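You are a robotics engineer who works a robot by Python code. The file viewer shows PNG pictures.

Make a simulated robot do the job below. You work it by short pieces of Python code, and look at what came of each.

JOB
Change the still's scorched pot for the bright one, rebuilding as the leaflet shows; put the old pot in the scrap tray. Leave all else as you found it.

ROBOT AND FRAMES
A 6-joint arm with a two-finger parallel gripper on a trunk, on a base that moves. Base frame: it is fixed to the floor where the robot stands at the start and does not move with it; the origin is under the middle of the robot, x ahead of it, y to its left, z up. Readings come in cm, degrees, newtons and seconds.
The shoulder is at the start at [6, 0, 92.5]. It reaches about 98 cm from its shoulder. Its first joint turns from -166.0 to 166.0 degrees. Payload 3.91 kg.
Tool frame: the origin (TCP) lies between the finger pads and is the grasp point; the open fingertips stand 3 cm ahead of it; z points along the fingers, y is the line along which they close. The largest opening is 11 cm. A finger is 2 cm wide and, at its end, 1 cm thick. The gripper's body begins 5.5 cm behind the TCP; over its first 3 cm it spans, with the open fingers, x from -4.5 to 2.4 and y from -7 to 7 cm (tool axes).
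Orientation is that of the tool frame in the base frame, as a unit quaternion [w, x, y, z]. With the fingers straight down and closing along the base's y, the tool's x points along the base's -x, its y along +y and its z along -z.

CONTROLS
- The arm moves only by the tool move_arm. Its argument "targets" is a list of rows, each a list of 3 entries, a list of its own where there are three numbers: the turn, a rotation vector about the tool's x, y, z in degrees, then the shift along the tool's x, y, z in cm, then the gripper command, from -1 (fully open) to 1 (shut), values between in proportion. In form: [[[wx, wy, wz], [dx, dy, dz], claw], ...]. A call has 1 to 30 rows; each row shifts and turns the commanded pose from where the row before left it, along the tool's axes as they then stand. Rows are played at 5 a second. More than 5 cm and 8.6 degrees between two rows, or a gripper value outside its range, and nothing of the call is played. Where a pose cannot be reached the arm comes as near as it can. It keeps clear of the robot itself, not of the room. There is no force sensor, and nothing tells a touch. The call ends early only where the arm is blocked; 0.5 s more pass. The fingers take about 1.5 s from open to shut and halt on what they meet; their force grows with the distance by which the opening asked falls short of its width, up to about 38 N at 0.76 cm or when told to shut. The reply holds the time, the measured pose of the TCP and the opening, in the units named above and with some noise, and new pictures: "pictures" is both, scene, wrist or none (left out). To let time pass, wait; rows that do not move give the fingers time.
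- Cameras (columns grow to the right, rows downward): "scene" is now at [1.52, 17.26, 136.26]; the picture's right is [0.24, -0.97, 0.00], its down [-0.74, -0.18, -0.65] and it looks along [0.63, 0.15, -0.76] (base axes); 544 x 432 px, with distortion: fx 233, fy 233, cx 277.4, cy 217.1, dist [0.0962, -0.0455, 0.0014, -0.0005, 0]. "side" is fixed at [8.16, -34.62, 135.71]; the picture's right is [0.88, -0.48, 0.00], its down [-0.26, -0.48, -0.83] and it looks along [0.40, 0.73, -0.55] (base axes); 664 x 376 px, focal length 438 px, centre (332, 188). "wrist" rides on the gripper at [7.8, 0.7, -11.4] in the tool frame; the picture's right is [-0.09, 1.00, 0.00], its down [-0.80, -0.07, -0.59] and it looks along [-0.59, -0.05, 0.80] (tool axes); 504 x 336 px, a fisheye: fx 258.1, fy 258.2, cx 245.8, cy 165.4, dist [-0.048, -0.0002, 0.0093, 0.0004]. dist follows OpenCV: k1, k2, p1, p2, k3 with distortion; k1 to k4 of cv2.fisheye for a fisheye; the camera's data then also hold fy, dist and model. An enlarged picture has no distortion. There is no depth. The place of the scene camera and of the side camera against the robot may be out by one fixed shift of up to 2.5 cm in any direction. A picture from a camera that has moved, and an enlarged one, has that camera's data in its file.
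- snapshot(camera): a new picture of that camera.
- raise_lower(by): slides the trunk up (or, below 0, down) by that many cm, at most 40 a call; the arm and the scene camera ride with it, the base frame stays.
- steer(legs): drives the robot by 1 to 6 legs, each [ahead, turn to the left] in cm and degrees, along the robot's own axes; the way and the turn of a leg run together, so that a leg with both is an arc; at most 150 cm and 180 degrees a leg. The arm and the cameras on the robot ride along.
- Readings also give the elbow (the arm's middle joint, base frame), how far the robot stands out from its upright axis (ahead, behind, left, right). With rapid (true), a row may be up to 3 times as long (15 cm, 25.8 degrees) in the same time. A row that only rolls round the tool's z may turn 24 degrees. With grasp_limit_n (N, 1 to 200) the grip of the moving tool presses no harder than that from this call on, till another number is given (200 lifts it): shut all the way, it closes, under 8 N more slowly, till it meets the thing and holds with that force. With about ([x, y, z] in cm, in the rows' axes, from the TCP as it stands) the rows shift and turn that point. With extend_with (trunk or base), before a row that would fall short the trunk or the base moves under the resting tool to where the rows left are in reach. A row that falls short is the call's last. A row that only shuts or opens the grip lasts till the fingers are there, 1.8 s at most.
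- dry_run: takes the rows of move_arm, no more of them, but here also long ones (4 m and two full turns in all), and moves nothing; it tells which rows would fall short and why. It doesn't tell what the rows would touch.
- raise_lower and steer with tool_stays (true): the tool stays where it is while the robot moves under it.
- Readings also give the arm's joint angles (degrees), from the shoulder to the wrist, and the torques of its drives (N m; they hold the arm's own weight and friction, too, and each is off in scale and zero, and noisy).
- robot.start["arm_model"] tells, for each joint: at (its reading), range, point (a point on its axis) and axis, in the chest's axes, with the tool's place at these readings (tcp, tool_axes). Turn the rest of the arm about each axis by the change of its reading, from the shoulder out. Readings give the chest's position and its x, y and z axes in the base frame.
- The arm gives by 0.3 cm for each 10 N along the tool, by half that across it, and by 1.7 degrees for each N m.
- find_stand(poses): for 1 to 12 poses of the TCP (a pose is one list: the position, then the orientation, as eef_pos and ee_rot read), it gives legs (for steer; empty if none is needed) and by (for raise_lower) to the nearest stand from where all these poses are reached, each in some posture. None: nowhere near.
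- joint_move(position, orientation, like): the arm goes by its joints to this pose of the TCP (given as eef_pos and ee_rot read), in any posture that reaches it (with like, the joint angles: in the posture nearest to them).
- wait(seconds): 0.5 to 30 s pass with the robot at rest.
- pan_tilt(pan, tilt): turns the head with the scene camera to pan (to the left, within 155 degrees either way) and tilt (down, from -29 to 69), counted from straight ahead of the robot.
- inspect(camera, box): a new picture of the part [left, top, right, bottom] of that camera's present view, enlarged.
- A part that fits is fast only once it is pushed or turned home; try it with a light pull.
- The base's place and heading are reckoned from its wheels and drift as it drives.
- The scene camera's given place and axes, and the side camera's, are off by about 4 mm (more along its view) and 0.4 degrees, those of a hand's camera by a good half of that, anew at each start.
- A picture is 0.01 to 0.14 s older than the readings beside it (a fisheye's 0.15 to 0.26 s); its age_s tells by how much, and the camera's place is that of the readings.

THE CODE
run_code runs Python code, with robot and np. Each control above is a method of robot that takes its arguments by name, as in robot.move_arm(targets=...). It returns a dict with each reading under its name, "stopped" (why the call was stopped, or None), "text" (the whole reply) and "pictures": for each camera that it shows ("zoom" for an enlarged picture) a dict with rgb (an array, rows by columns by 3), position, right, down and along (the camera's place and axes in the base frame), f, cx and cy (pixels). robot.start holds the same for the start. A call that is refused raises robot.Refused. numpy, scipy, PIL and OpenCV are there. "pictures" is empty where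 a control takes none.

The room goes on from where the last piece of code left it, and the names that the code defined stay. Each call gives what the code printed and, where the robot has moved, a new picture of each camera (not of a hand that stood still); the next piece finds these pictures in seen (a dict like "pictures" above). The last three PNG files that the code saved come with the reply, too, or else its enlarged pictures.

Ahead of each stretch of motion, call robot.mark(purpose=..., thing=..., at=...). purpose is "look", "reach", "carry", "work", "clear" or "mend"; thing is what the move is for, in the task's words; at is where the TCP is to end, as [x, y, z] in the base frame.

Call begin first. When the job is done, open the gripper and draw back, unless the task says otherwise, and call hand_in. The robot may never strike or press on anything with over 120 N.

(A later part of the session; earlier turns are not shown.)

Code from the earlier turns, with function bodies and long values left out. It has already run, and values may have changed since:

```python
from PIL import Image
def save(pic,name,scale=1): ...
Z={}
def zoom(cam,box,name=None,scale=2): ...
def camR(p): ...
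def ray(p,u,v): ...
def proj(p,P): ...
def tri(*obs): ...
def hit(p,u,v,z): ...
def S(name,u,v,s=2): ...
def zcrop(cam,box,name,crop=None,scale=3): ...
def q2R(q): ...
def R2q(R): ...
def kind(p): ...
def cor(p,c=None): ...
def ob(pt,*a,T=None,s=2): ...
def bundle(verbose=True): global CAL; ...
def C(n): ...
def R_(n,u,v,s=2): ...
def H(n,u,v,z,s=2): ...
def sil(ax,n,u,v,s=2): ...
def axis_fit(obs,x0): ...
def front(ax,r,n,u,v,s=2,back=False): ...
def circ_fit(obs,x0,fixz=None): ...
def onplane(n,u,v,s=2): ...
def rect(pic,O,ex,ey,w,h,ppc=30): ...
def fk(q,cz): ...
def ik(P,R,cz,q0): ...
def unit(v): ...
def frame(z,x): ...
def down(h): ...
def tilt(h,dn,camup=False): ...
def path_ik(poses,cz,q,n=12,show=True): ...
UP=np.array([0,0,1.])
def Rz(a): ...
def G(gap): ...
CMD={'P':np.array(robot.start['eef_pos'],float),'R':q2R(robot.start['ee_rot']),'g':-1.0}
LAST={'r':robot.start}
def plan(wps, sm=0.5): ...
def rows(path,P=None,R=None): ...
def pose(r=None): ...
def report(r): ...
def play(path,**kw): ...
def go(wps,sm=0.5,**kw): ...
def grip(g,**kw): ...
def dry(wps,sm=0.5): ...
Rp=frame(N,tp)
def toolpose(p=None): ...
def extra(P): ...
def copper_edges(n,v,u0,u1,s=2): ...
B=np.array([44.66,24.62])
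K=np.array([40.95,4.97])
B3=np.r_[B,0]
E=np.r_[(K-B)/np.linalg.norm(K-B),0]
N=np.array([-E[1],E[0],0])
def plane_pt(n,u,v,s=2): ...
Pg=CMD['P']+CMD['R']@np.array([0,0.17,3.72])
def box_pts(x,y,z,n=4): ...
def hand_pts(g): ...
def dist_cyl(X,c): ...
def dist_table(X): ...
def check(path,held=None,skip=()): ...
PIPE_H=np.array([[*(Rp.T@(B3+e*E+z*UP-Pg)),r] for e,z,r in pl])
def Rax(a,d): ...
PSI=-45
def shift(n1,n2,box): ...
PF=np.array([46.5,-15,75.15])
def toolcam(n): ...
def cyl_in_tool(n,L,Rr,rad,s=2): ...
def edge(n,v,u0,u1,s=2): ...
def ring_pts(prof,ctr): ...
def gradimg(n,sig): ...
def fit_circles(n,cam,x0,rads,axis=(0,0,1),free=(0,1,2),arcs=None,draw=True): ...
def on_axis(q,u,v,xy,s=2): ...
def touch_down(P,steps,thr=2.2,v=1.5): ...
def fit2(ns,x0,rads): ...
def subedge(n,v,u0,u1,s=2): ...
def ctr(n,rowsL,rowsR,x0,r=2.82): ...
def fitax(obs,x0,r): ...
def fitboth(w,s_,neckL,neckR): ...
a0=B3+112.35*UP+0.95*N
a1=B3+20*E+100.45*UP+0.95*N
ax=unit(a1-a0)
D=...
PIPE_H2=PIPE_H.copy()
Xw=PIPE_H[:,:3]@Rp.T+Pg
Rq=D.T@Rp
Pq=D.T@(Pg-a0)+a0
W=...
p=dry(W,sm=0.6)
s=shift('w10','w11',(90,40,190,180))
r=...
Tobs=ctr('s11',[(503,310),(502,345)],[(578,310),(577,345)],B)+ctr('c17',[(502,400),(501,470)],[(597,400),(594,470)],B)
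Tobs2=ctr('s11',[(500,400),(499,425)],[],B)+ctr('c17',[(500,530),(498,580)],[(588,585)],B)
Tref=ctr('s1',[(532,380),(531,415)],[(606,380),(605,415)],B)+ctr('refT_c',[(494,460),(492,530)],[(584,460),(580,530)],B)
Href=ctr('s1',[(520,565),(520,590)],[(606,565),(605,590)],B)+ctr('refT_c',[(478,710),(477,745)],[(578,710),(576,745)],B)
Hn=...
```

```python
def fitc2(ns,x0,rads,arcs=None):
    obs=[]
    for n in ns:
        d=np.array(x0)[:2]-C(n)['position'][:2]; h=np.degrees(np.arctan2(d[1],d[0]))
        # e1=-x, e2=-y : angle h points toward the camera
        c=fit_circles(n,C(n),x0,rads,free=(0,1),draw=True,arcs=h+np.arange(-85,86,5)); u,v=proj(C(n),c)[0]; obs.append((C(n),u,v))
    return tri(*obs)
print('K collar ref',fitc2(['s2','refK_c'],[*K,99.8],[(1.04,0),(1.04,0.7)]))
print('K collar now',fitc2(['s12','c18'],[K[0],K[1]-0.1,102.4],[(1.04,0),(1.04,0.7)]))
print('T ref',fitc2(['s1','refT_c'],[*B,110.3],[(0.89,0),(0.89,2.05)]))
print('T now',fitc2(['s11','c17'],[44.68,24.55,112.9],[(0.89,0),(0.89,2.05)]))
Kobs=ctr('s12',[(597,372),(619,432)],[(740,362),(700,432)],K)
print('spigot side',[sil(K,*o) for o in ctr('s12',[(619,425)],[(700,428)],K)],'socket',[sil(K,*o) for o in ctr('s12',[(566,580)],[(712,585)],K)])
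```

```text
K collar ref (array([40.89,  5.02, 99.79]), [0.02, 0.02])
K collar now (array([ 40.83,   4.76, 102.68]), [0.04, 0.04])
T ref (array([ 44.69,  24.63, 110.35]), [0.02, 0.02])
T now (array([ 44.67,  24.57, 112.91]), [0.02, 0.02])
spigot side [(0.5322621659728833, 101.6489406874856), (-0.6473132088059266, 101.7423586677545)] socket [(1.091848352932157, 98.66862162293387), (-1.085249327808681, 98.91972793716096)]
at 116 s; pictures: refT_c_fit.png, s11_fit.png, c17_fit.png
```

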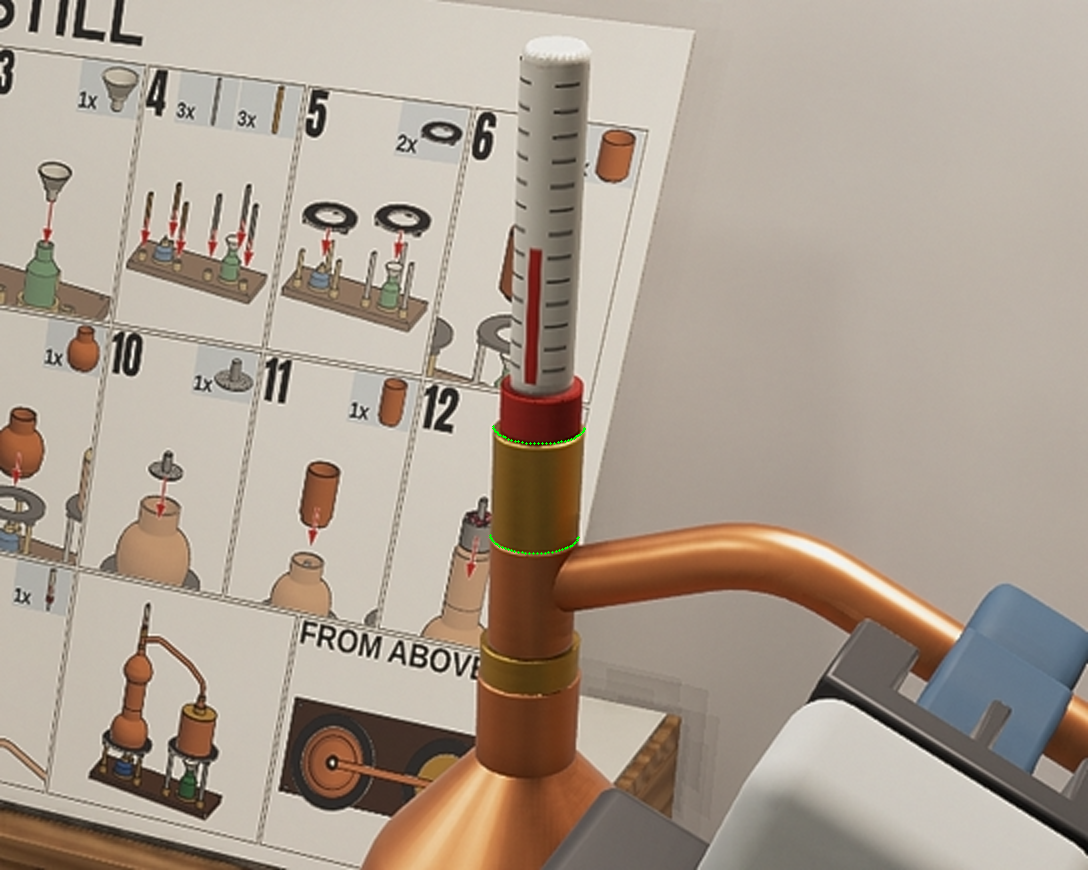

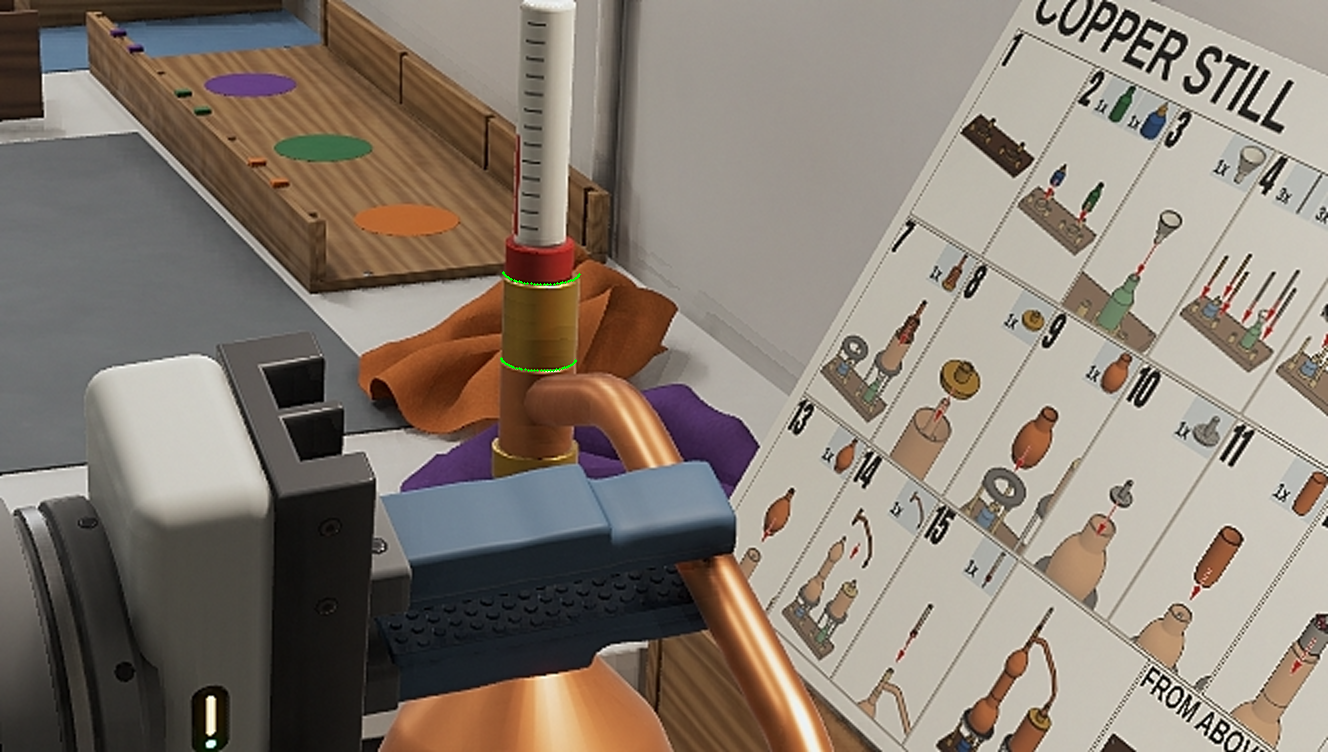

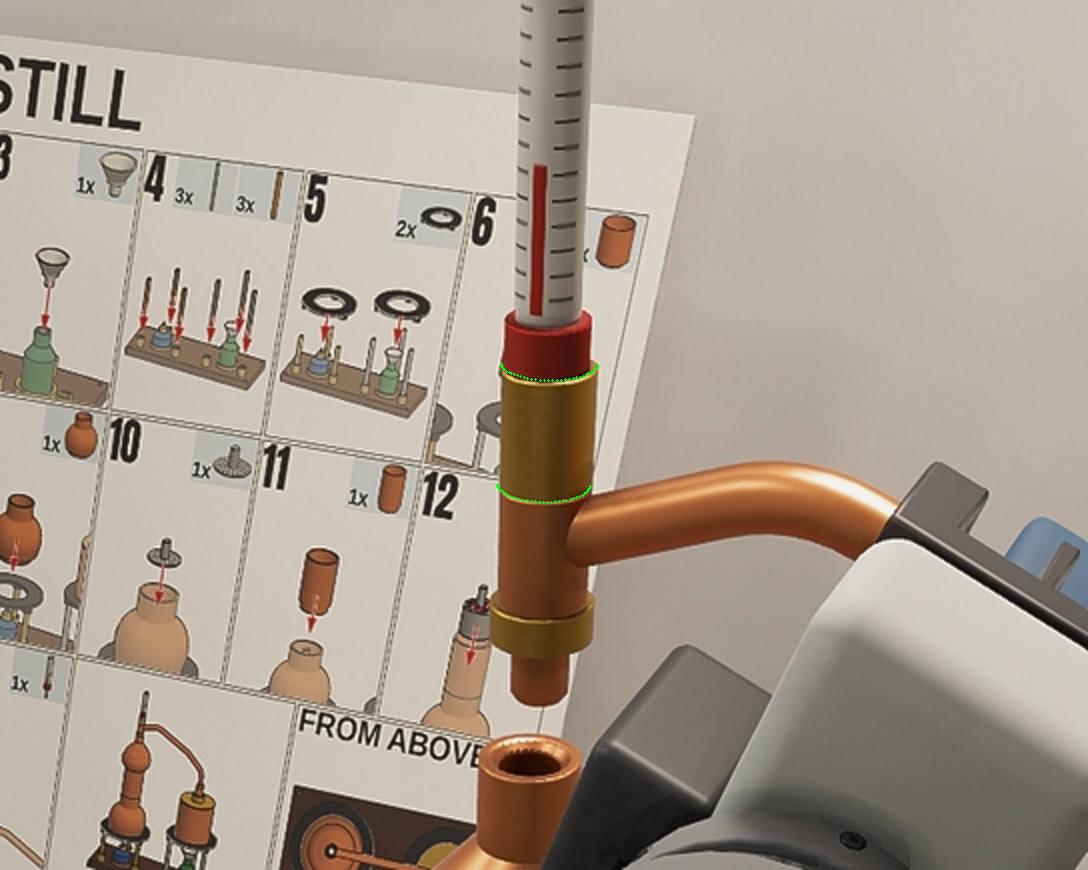

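```python
piv=np.array([44.67,24.57,113.9]); Dr=Rax(N,0.95)
Rq2=Dr@CMD['R']; Pq2=Dr@(CMD['P']-piv)+piv+[0.03,0.05,-1.2]
r=go([(Pq2,Rq2,None,1.8)],sm=0.3)
zoom('side',[320,25,400,110],'s14'); zoom('side',[375,165,430,225],'s15'); zoom('scene',[268,60,318,125],'c19'); zoom('scene',[370,140,420,190],'c20')
print('K collar',fitc2(['s15','c20'],[40.89,5.0,101.15],[(1.04,0),(1.04,0.7)]),'ref [40.89 5.02 99.79]')
print('T',fitc2(['s14','c19'],[44.69,24.62,111.7],[(0.89,0),(0.89,2.05)]),'ref [44.69 24.63 110.35]')
save(Z['s15'],'s15.png',2)
```

```text
t 117.7 pos [ 40.62  15.84 110.49] err [ 0.05 -0.05  0.15] rot err [ 0.11 -0.06 -0.01] gap 1.1 stopped None 
   q [-54.3, -19.1, 0.0, 136.7, -104.3, 71.5, 52.3] tq [-1.24, -2.13, -1.38, -9.36, -0.81, 0.89, 0.0] chest [0.12, 0.01, 84.0]
K collar (array([ 40.93,   5.05, 101.21]), [0.04, 0.04]) ref [40.89 5.02 99.79]
T (array([ 44.77,  24.66, 111.78]), [0.02, 0.02]) ref [44.69 24.63 110.35]
at 118 s; pictures: scene, wrist, side, s14_fit.png, c19_fit.png, s15.png
```

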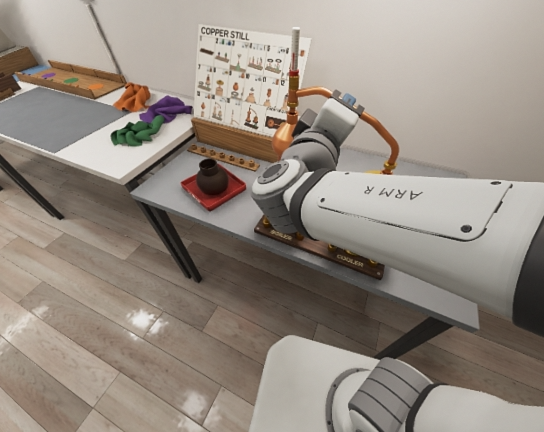

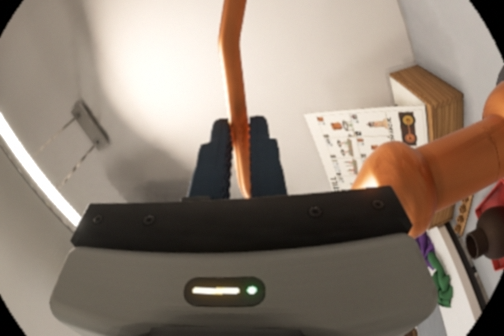

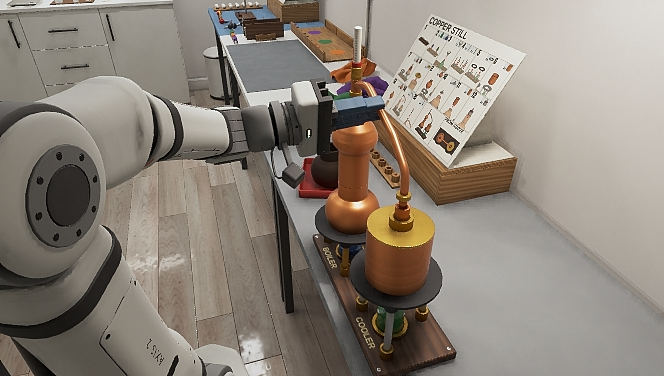

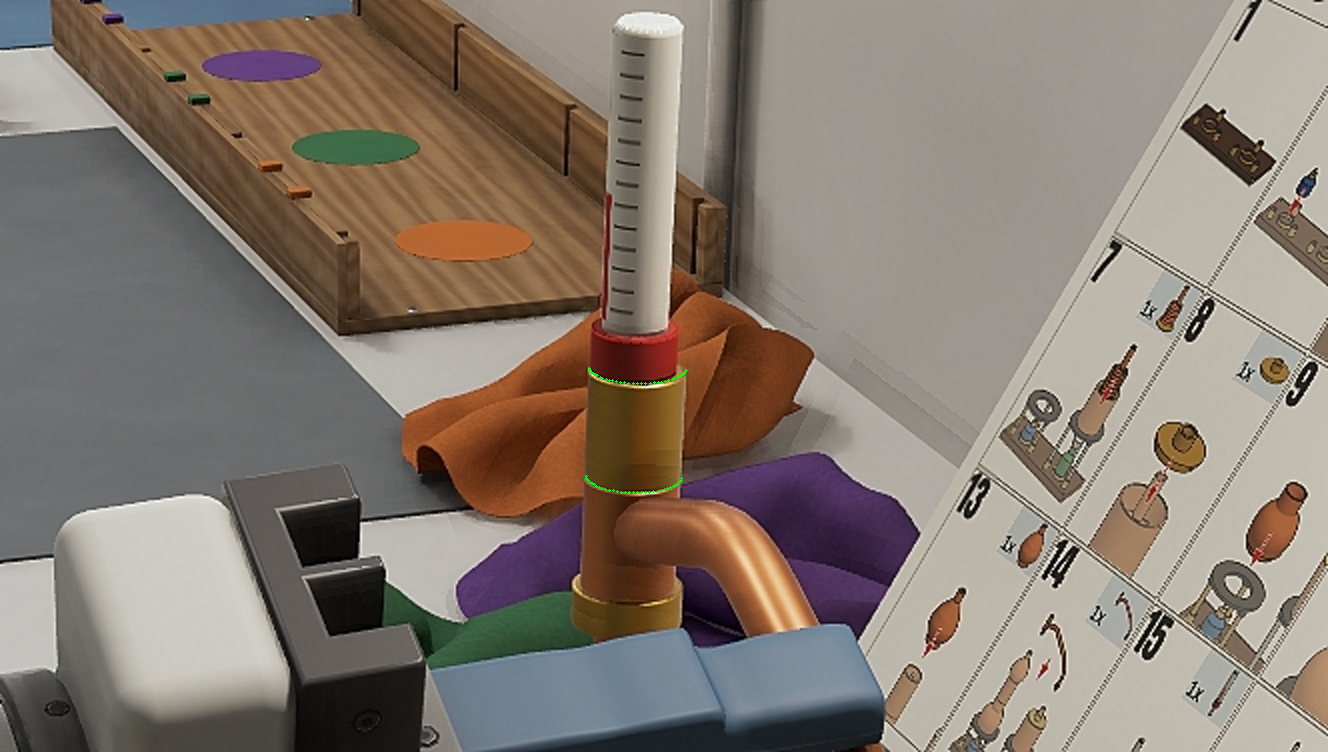

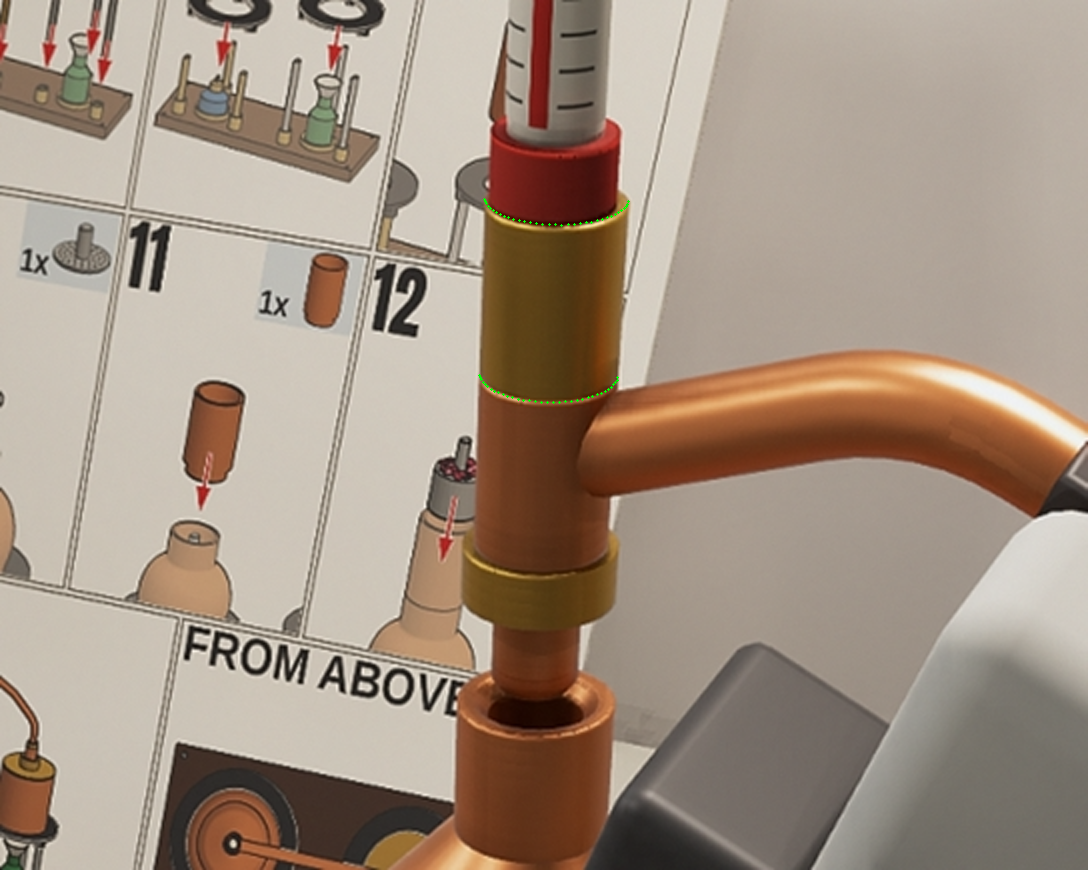

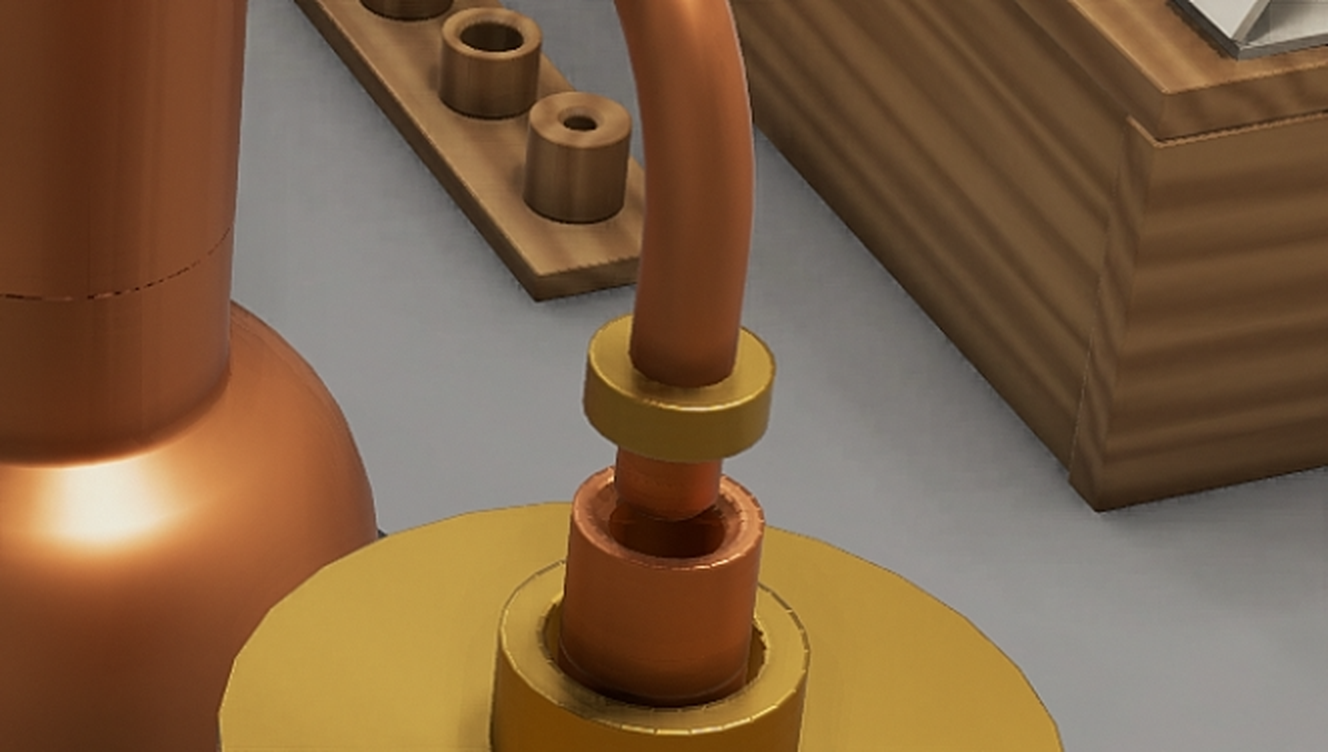

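```python
t0=np.array(LAST['r']['joint torques'])
P1=CMD['P']+[-0.04,-0.03,-0.9]
r=go([(P1,None,None,1.5)],sm=0.3)
if abs(r['joint torques'][3]-t0[3])<1.5:
    P1=P1-0.58*UP; r=go([(P1,None,None,1.5)],sm=0.3)
zoom('side',[320,25,400,110],'s16'); zoom('side',[375,165,430,225],'s17'); zoom('scene',[268,60,318,125],'c21')
print('T',fitc2(['s16','c21'],[44.69,24.62,110.4],[(0.89,0),(0.89,2.05)]),'ref [44.69 24.63 110.35]')
save(Z['s17'],'s17.png',2)
```

```text
t 118.8 pos [ 40.53  15.83 109.56] err [ 0.   -0.03  0.12] rot err [ 0.14 -0.13  0.04] gap 1.1 stopped None 
   q [-54.5, -18.6, 0.0, 137.8, -104.8, 72.1, 54.0] tq [-0.35, -1.81, -1.39, -9.0, -0.81, 0.75, -0.05] chest [0.11, 0.01, 84.0]
t 119.7 pos [ 40.51  15.64 108.94] err [-0.02 -0.22  0.08] rot err [ 0.14 -0.13  0.04] gap 1.1 stopped None 
   q [-54.2, -18.2, 0.0, 138.5, -105.3, 72.2, 55.1] tq [-0.32, -1.4, -1.43, -8.22, -0.44, 0.63, -0.03] chest [0.11, 0.01, 84.0]
T (array([ 44.76,  24.56, 110.36]), [0.02, 0.02]) ref [44.69 24.63 110.35]
at 120 s; pictures: scene, wrist, side, s16_fit.png, c21_fit.png, s17.png
```

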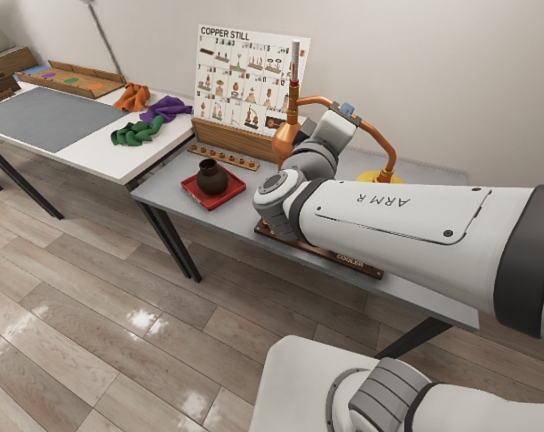

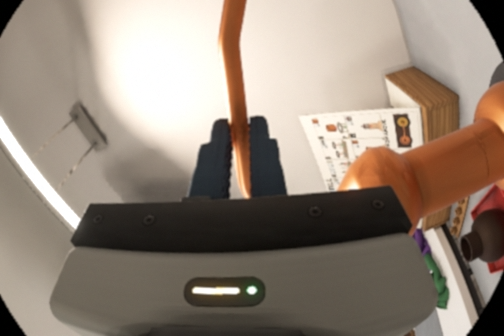

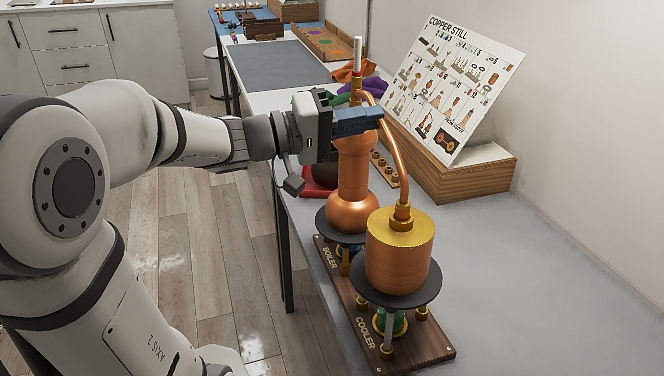

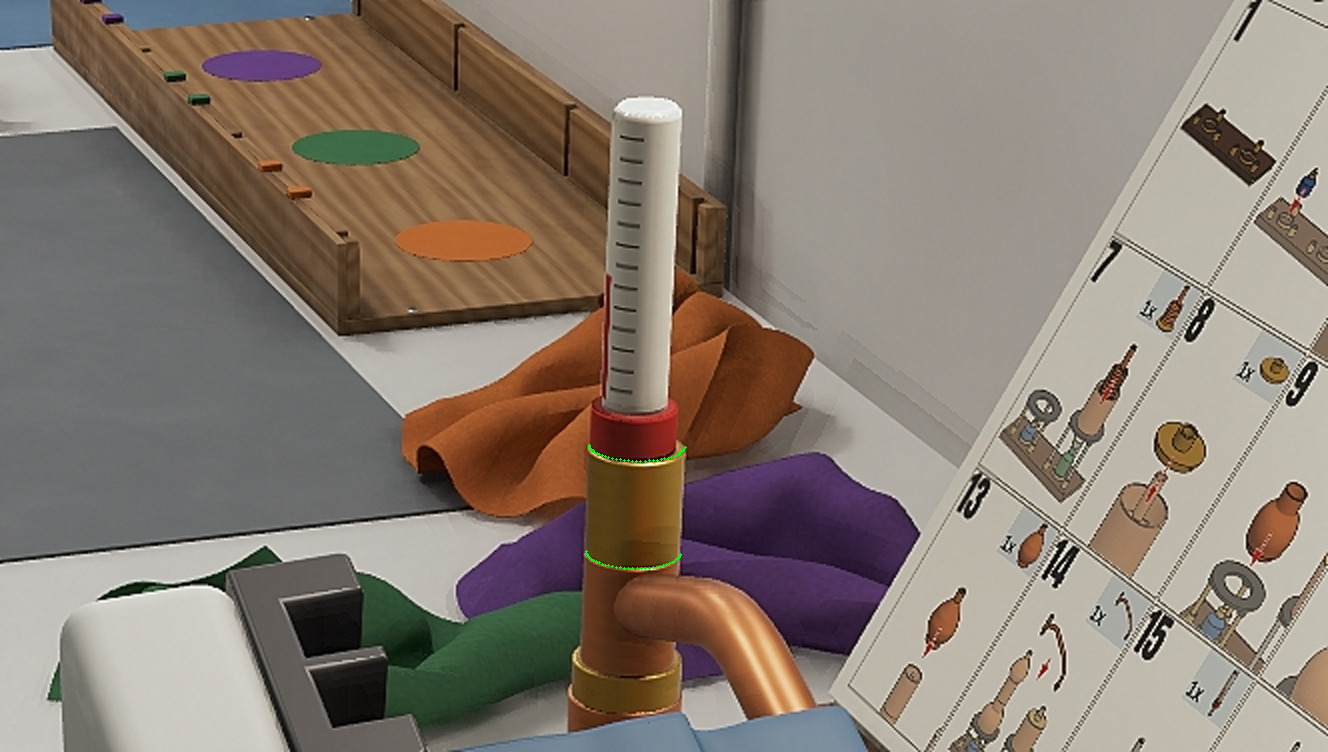

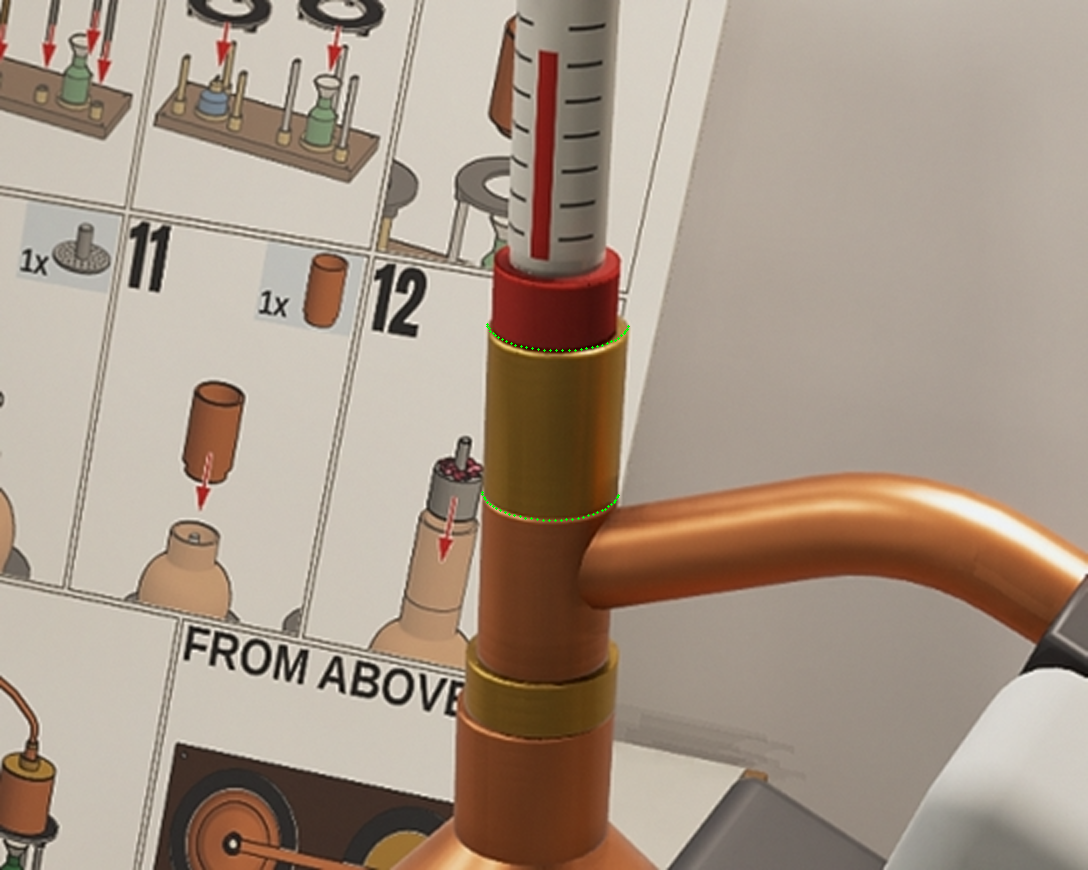

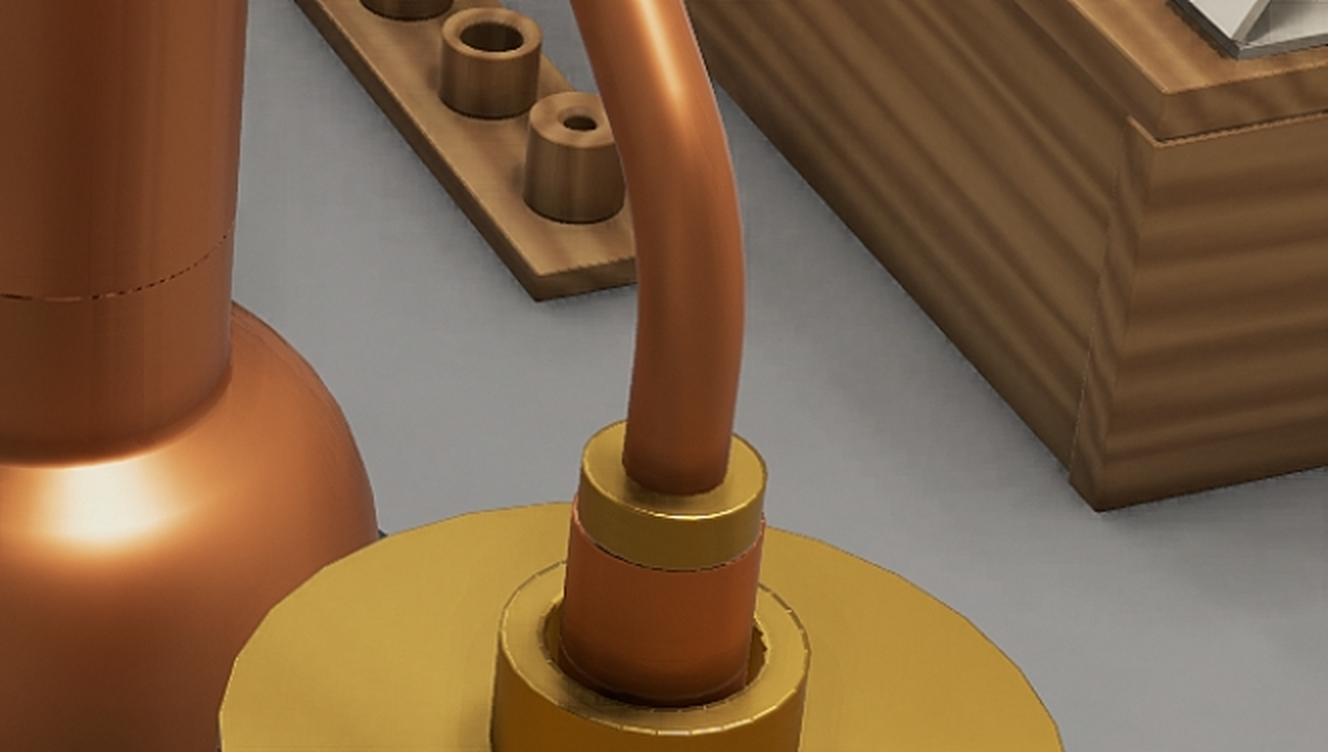

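```python
Pe=CMD['P'].copy(); Re=CMD['R'].copy()
Pend=np.array([27,32,106.]); Rend=frame(tilt(-6,40)[:,2],0.5*Re[:,0]+0.5*tilt(-6,40)[:,0])
robot.mark(purpose='clear',thing='pipe with thermometer',at=Pend.tolist())
r=go([(Pe,None,G(1.7),5),(Pe,None,G(3.5),5)],sm=0.3)
W=[(Pe-4.5*Re[:,2]-1.0*E,None,None,8),(Pend,Rend,-1.0,16)]
p=dry(W); check(p)
print(robot.dry_run(targets=rows(p))['text'])
```

```text
t 121.5 pos [ 40.65  15.71 108.93] err [ 0.12 -0.15  0.07] rot err [-0.13  0.08  0.01] gap 3.48 stopped None 
   q [-54.3, -18.2, 0.0, 138.5, -105.0, 72.1, 54.7] tq [-0.79, -2.27, -1.46, -8.98, -0.69, 0.76, -0.05] chest [0.11, 0.01, 84.0]
13 rows: every row is in reach
 min [ -81.  -18.  113. -105.   72.   54.] max [-54.  -9. 139. -51.  83.  64.] maxstep [4. 1. 4. 7. 3. 2.]
 clear<5: {('hand', 'col'): (3.3, 4)}
every row is in reach
at 122 s; pictures: scene, wrist, side
```

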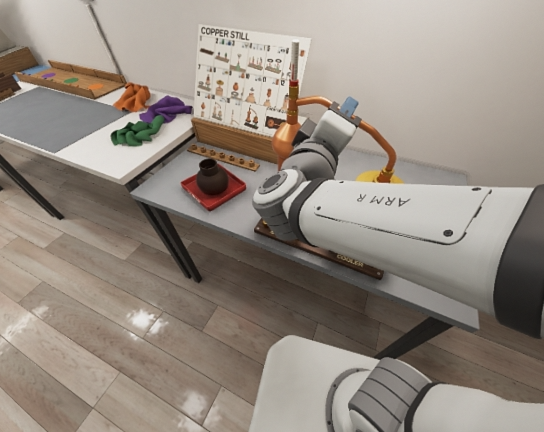

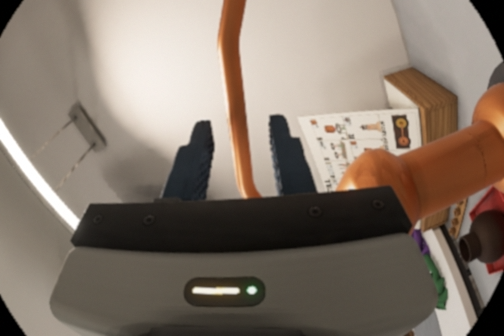

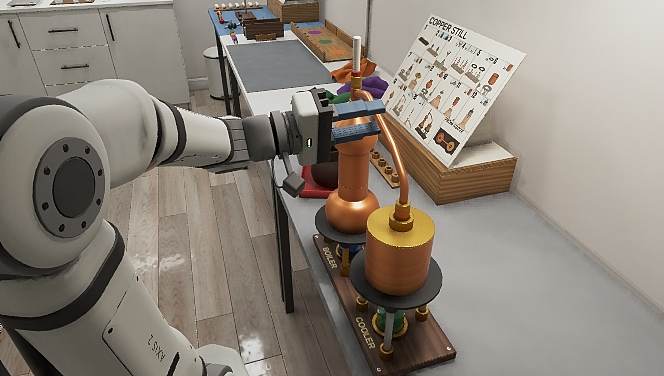

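```python
r=play(p)
for nm,ref,box in [('f1','s1',[300,25,440,135]),('f2','s2',[290,110,450,250]),('f3','s3',[290,200,470,376])]:
    zoom('side',box,nm)
    Image.fromarray(np.vstack([Z[ref]['rgb'],Z[nm]['rgb']])).resize((996,1128),Image.LANCZOS).save(nm+'.png')
```

```text
t 124.6 pos [ 27.03  31.93 106.04] err [ 0.03 -0.07  0.04] rot err [-0.08 -0.16 -0.27] gap 10.8 stopped None 
   q [-81.0, -9.4, 0.0, 113.0, -51.4, 79.3, 64.0] tq [-0.27, -6.57, -1.5, -8.83, -0.7, 0.15, -0.06] chest [0.11, -0.0, 84.0]
at 125 s; pictures: scene, wrist, side, f1.png, f2.png, f3.png
```

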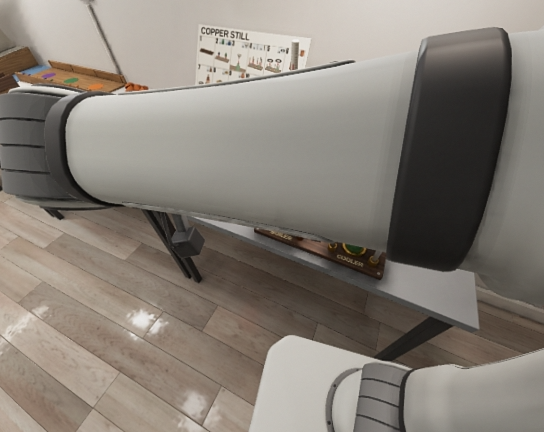

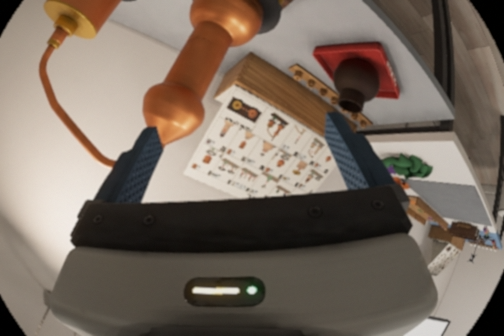

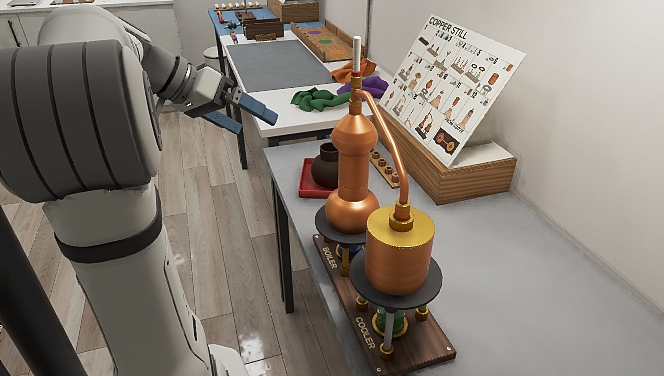

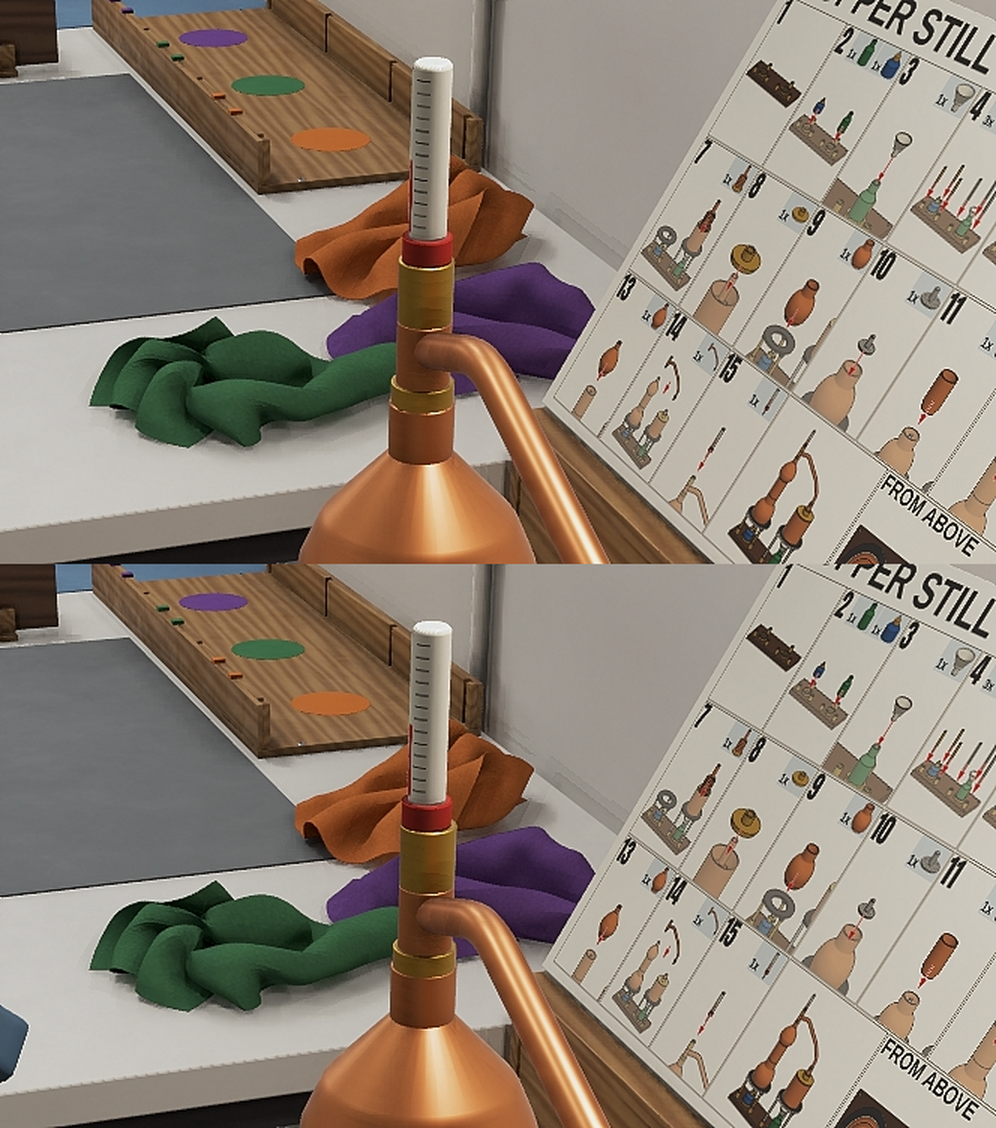

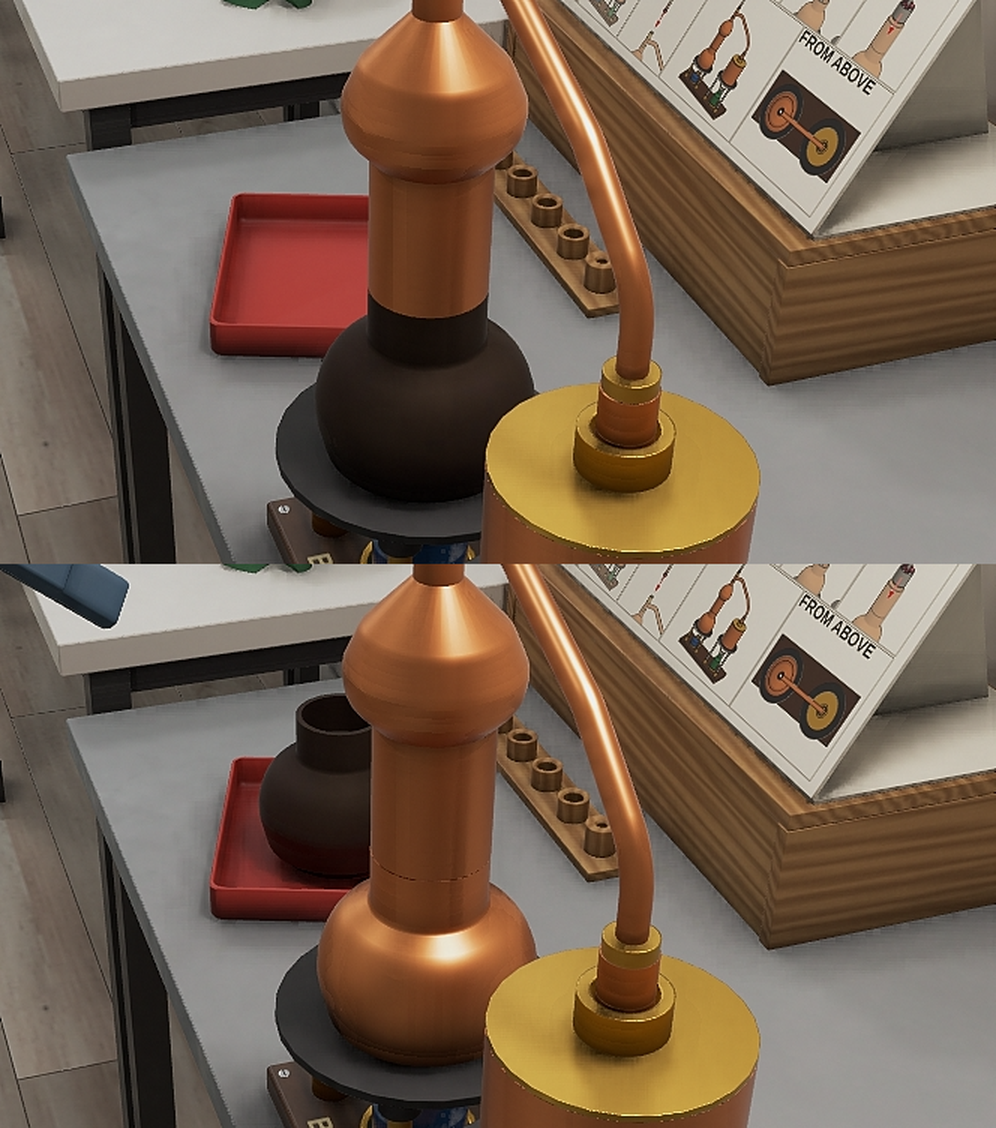

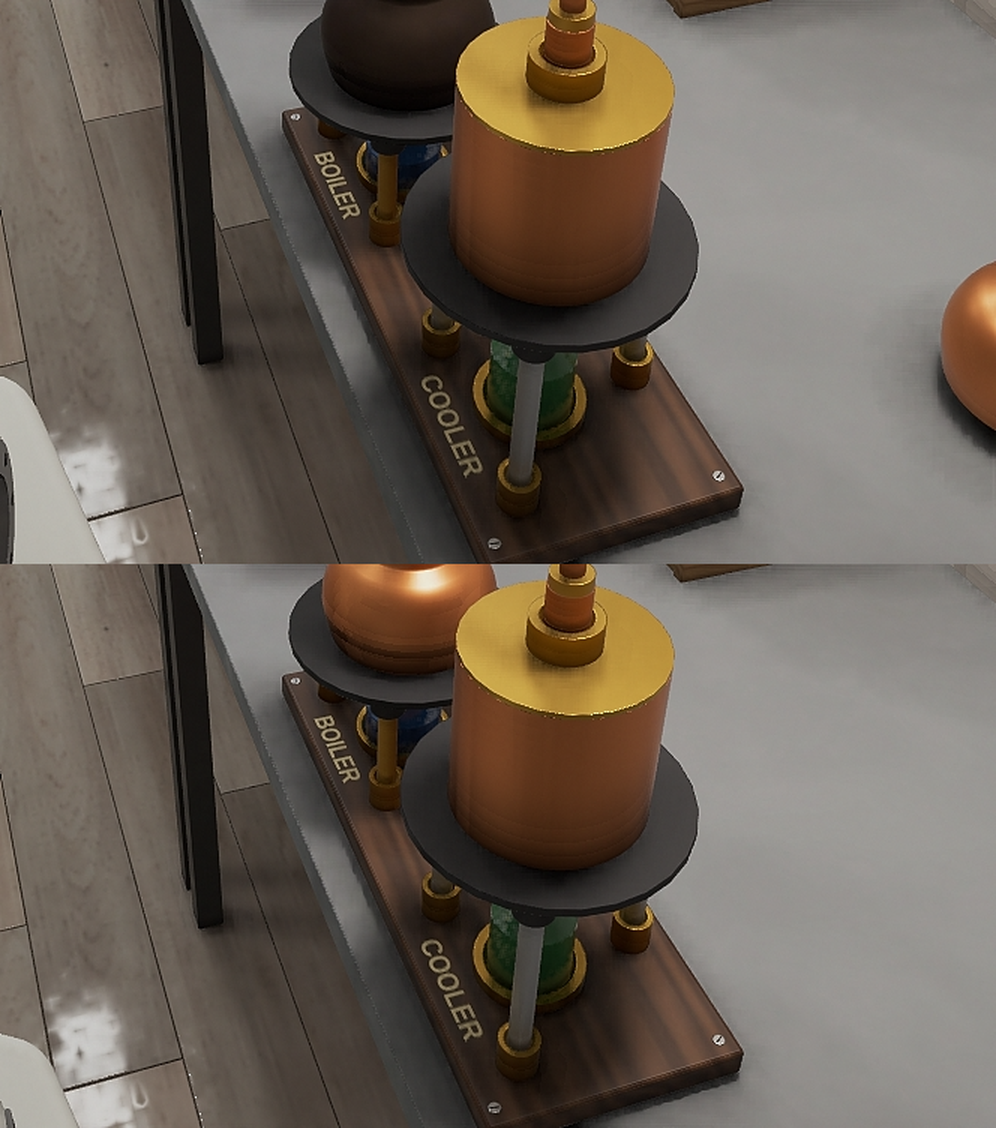

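Request:
hand_in()

```text
Handed in.
```

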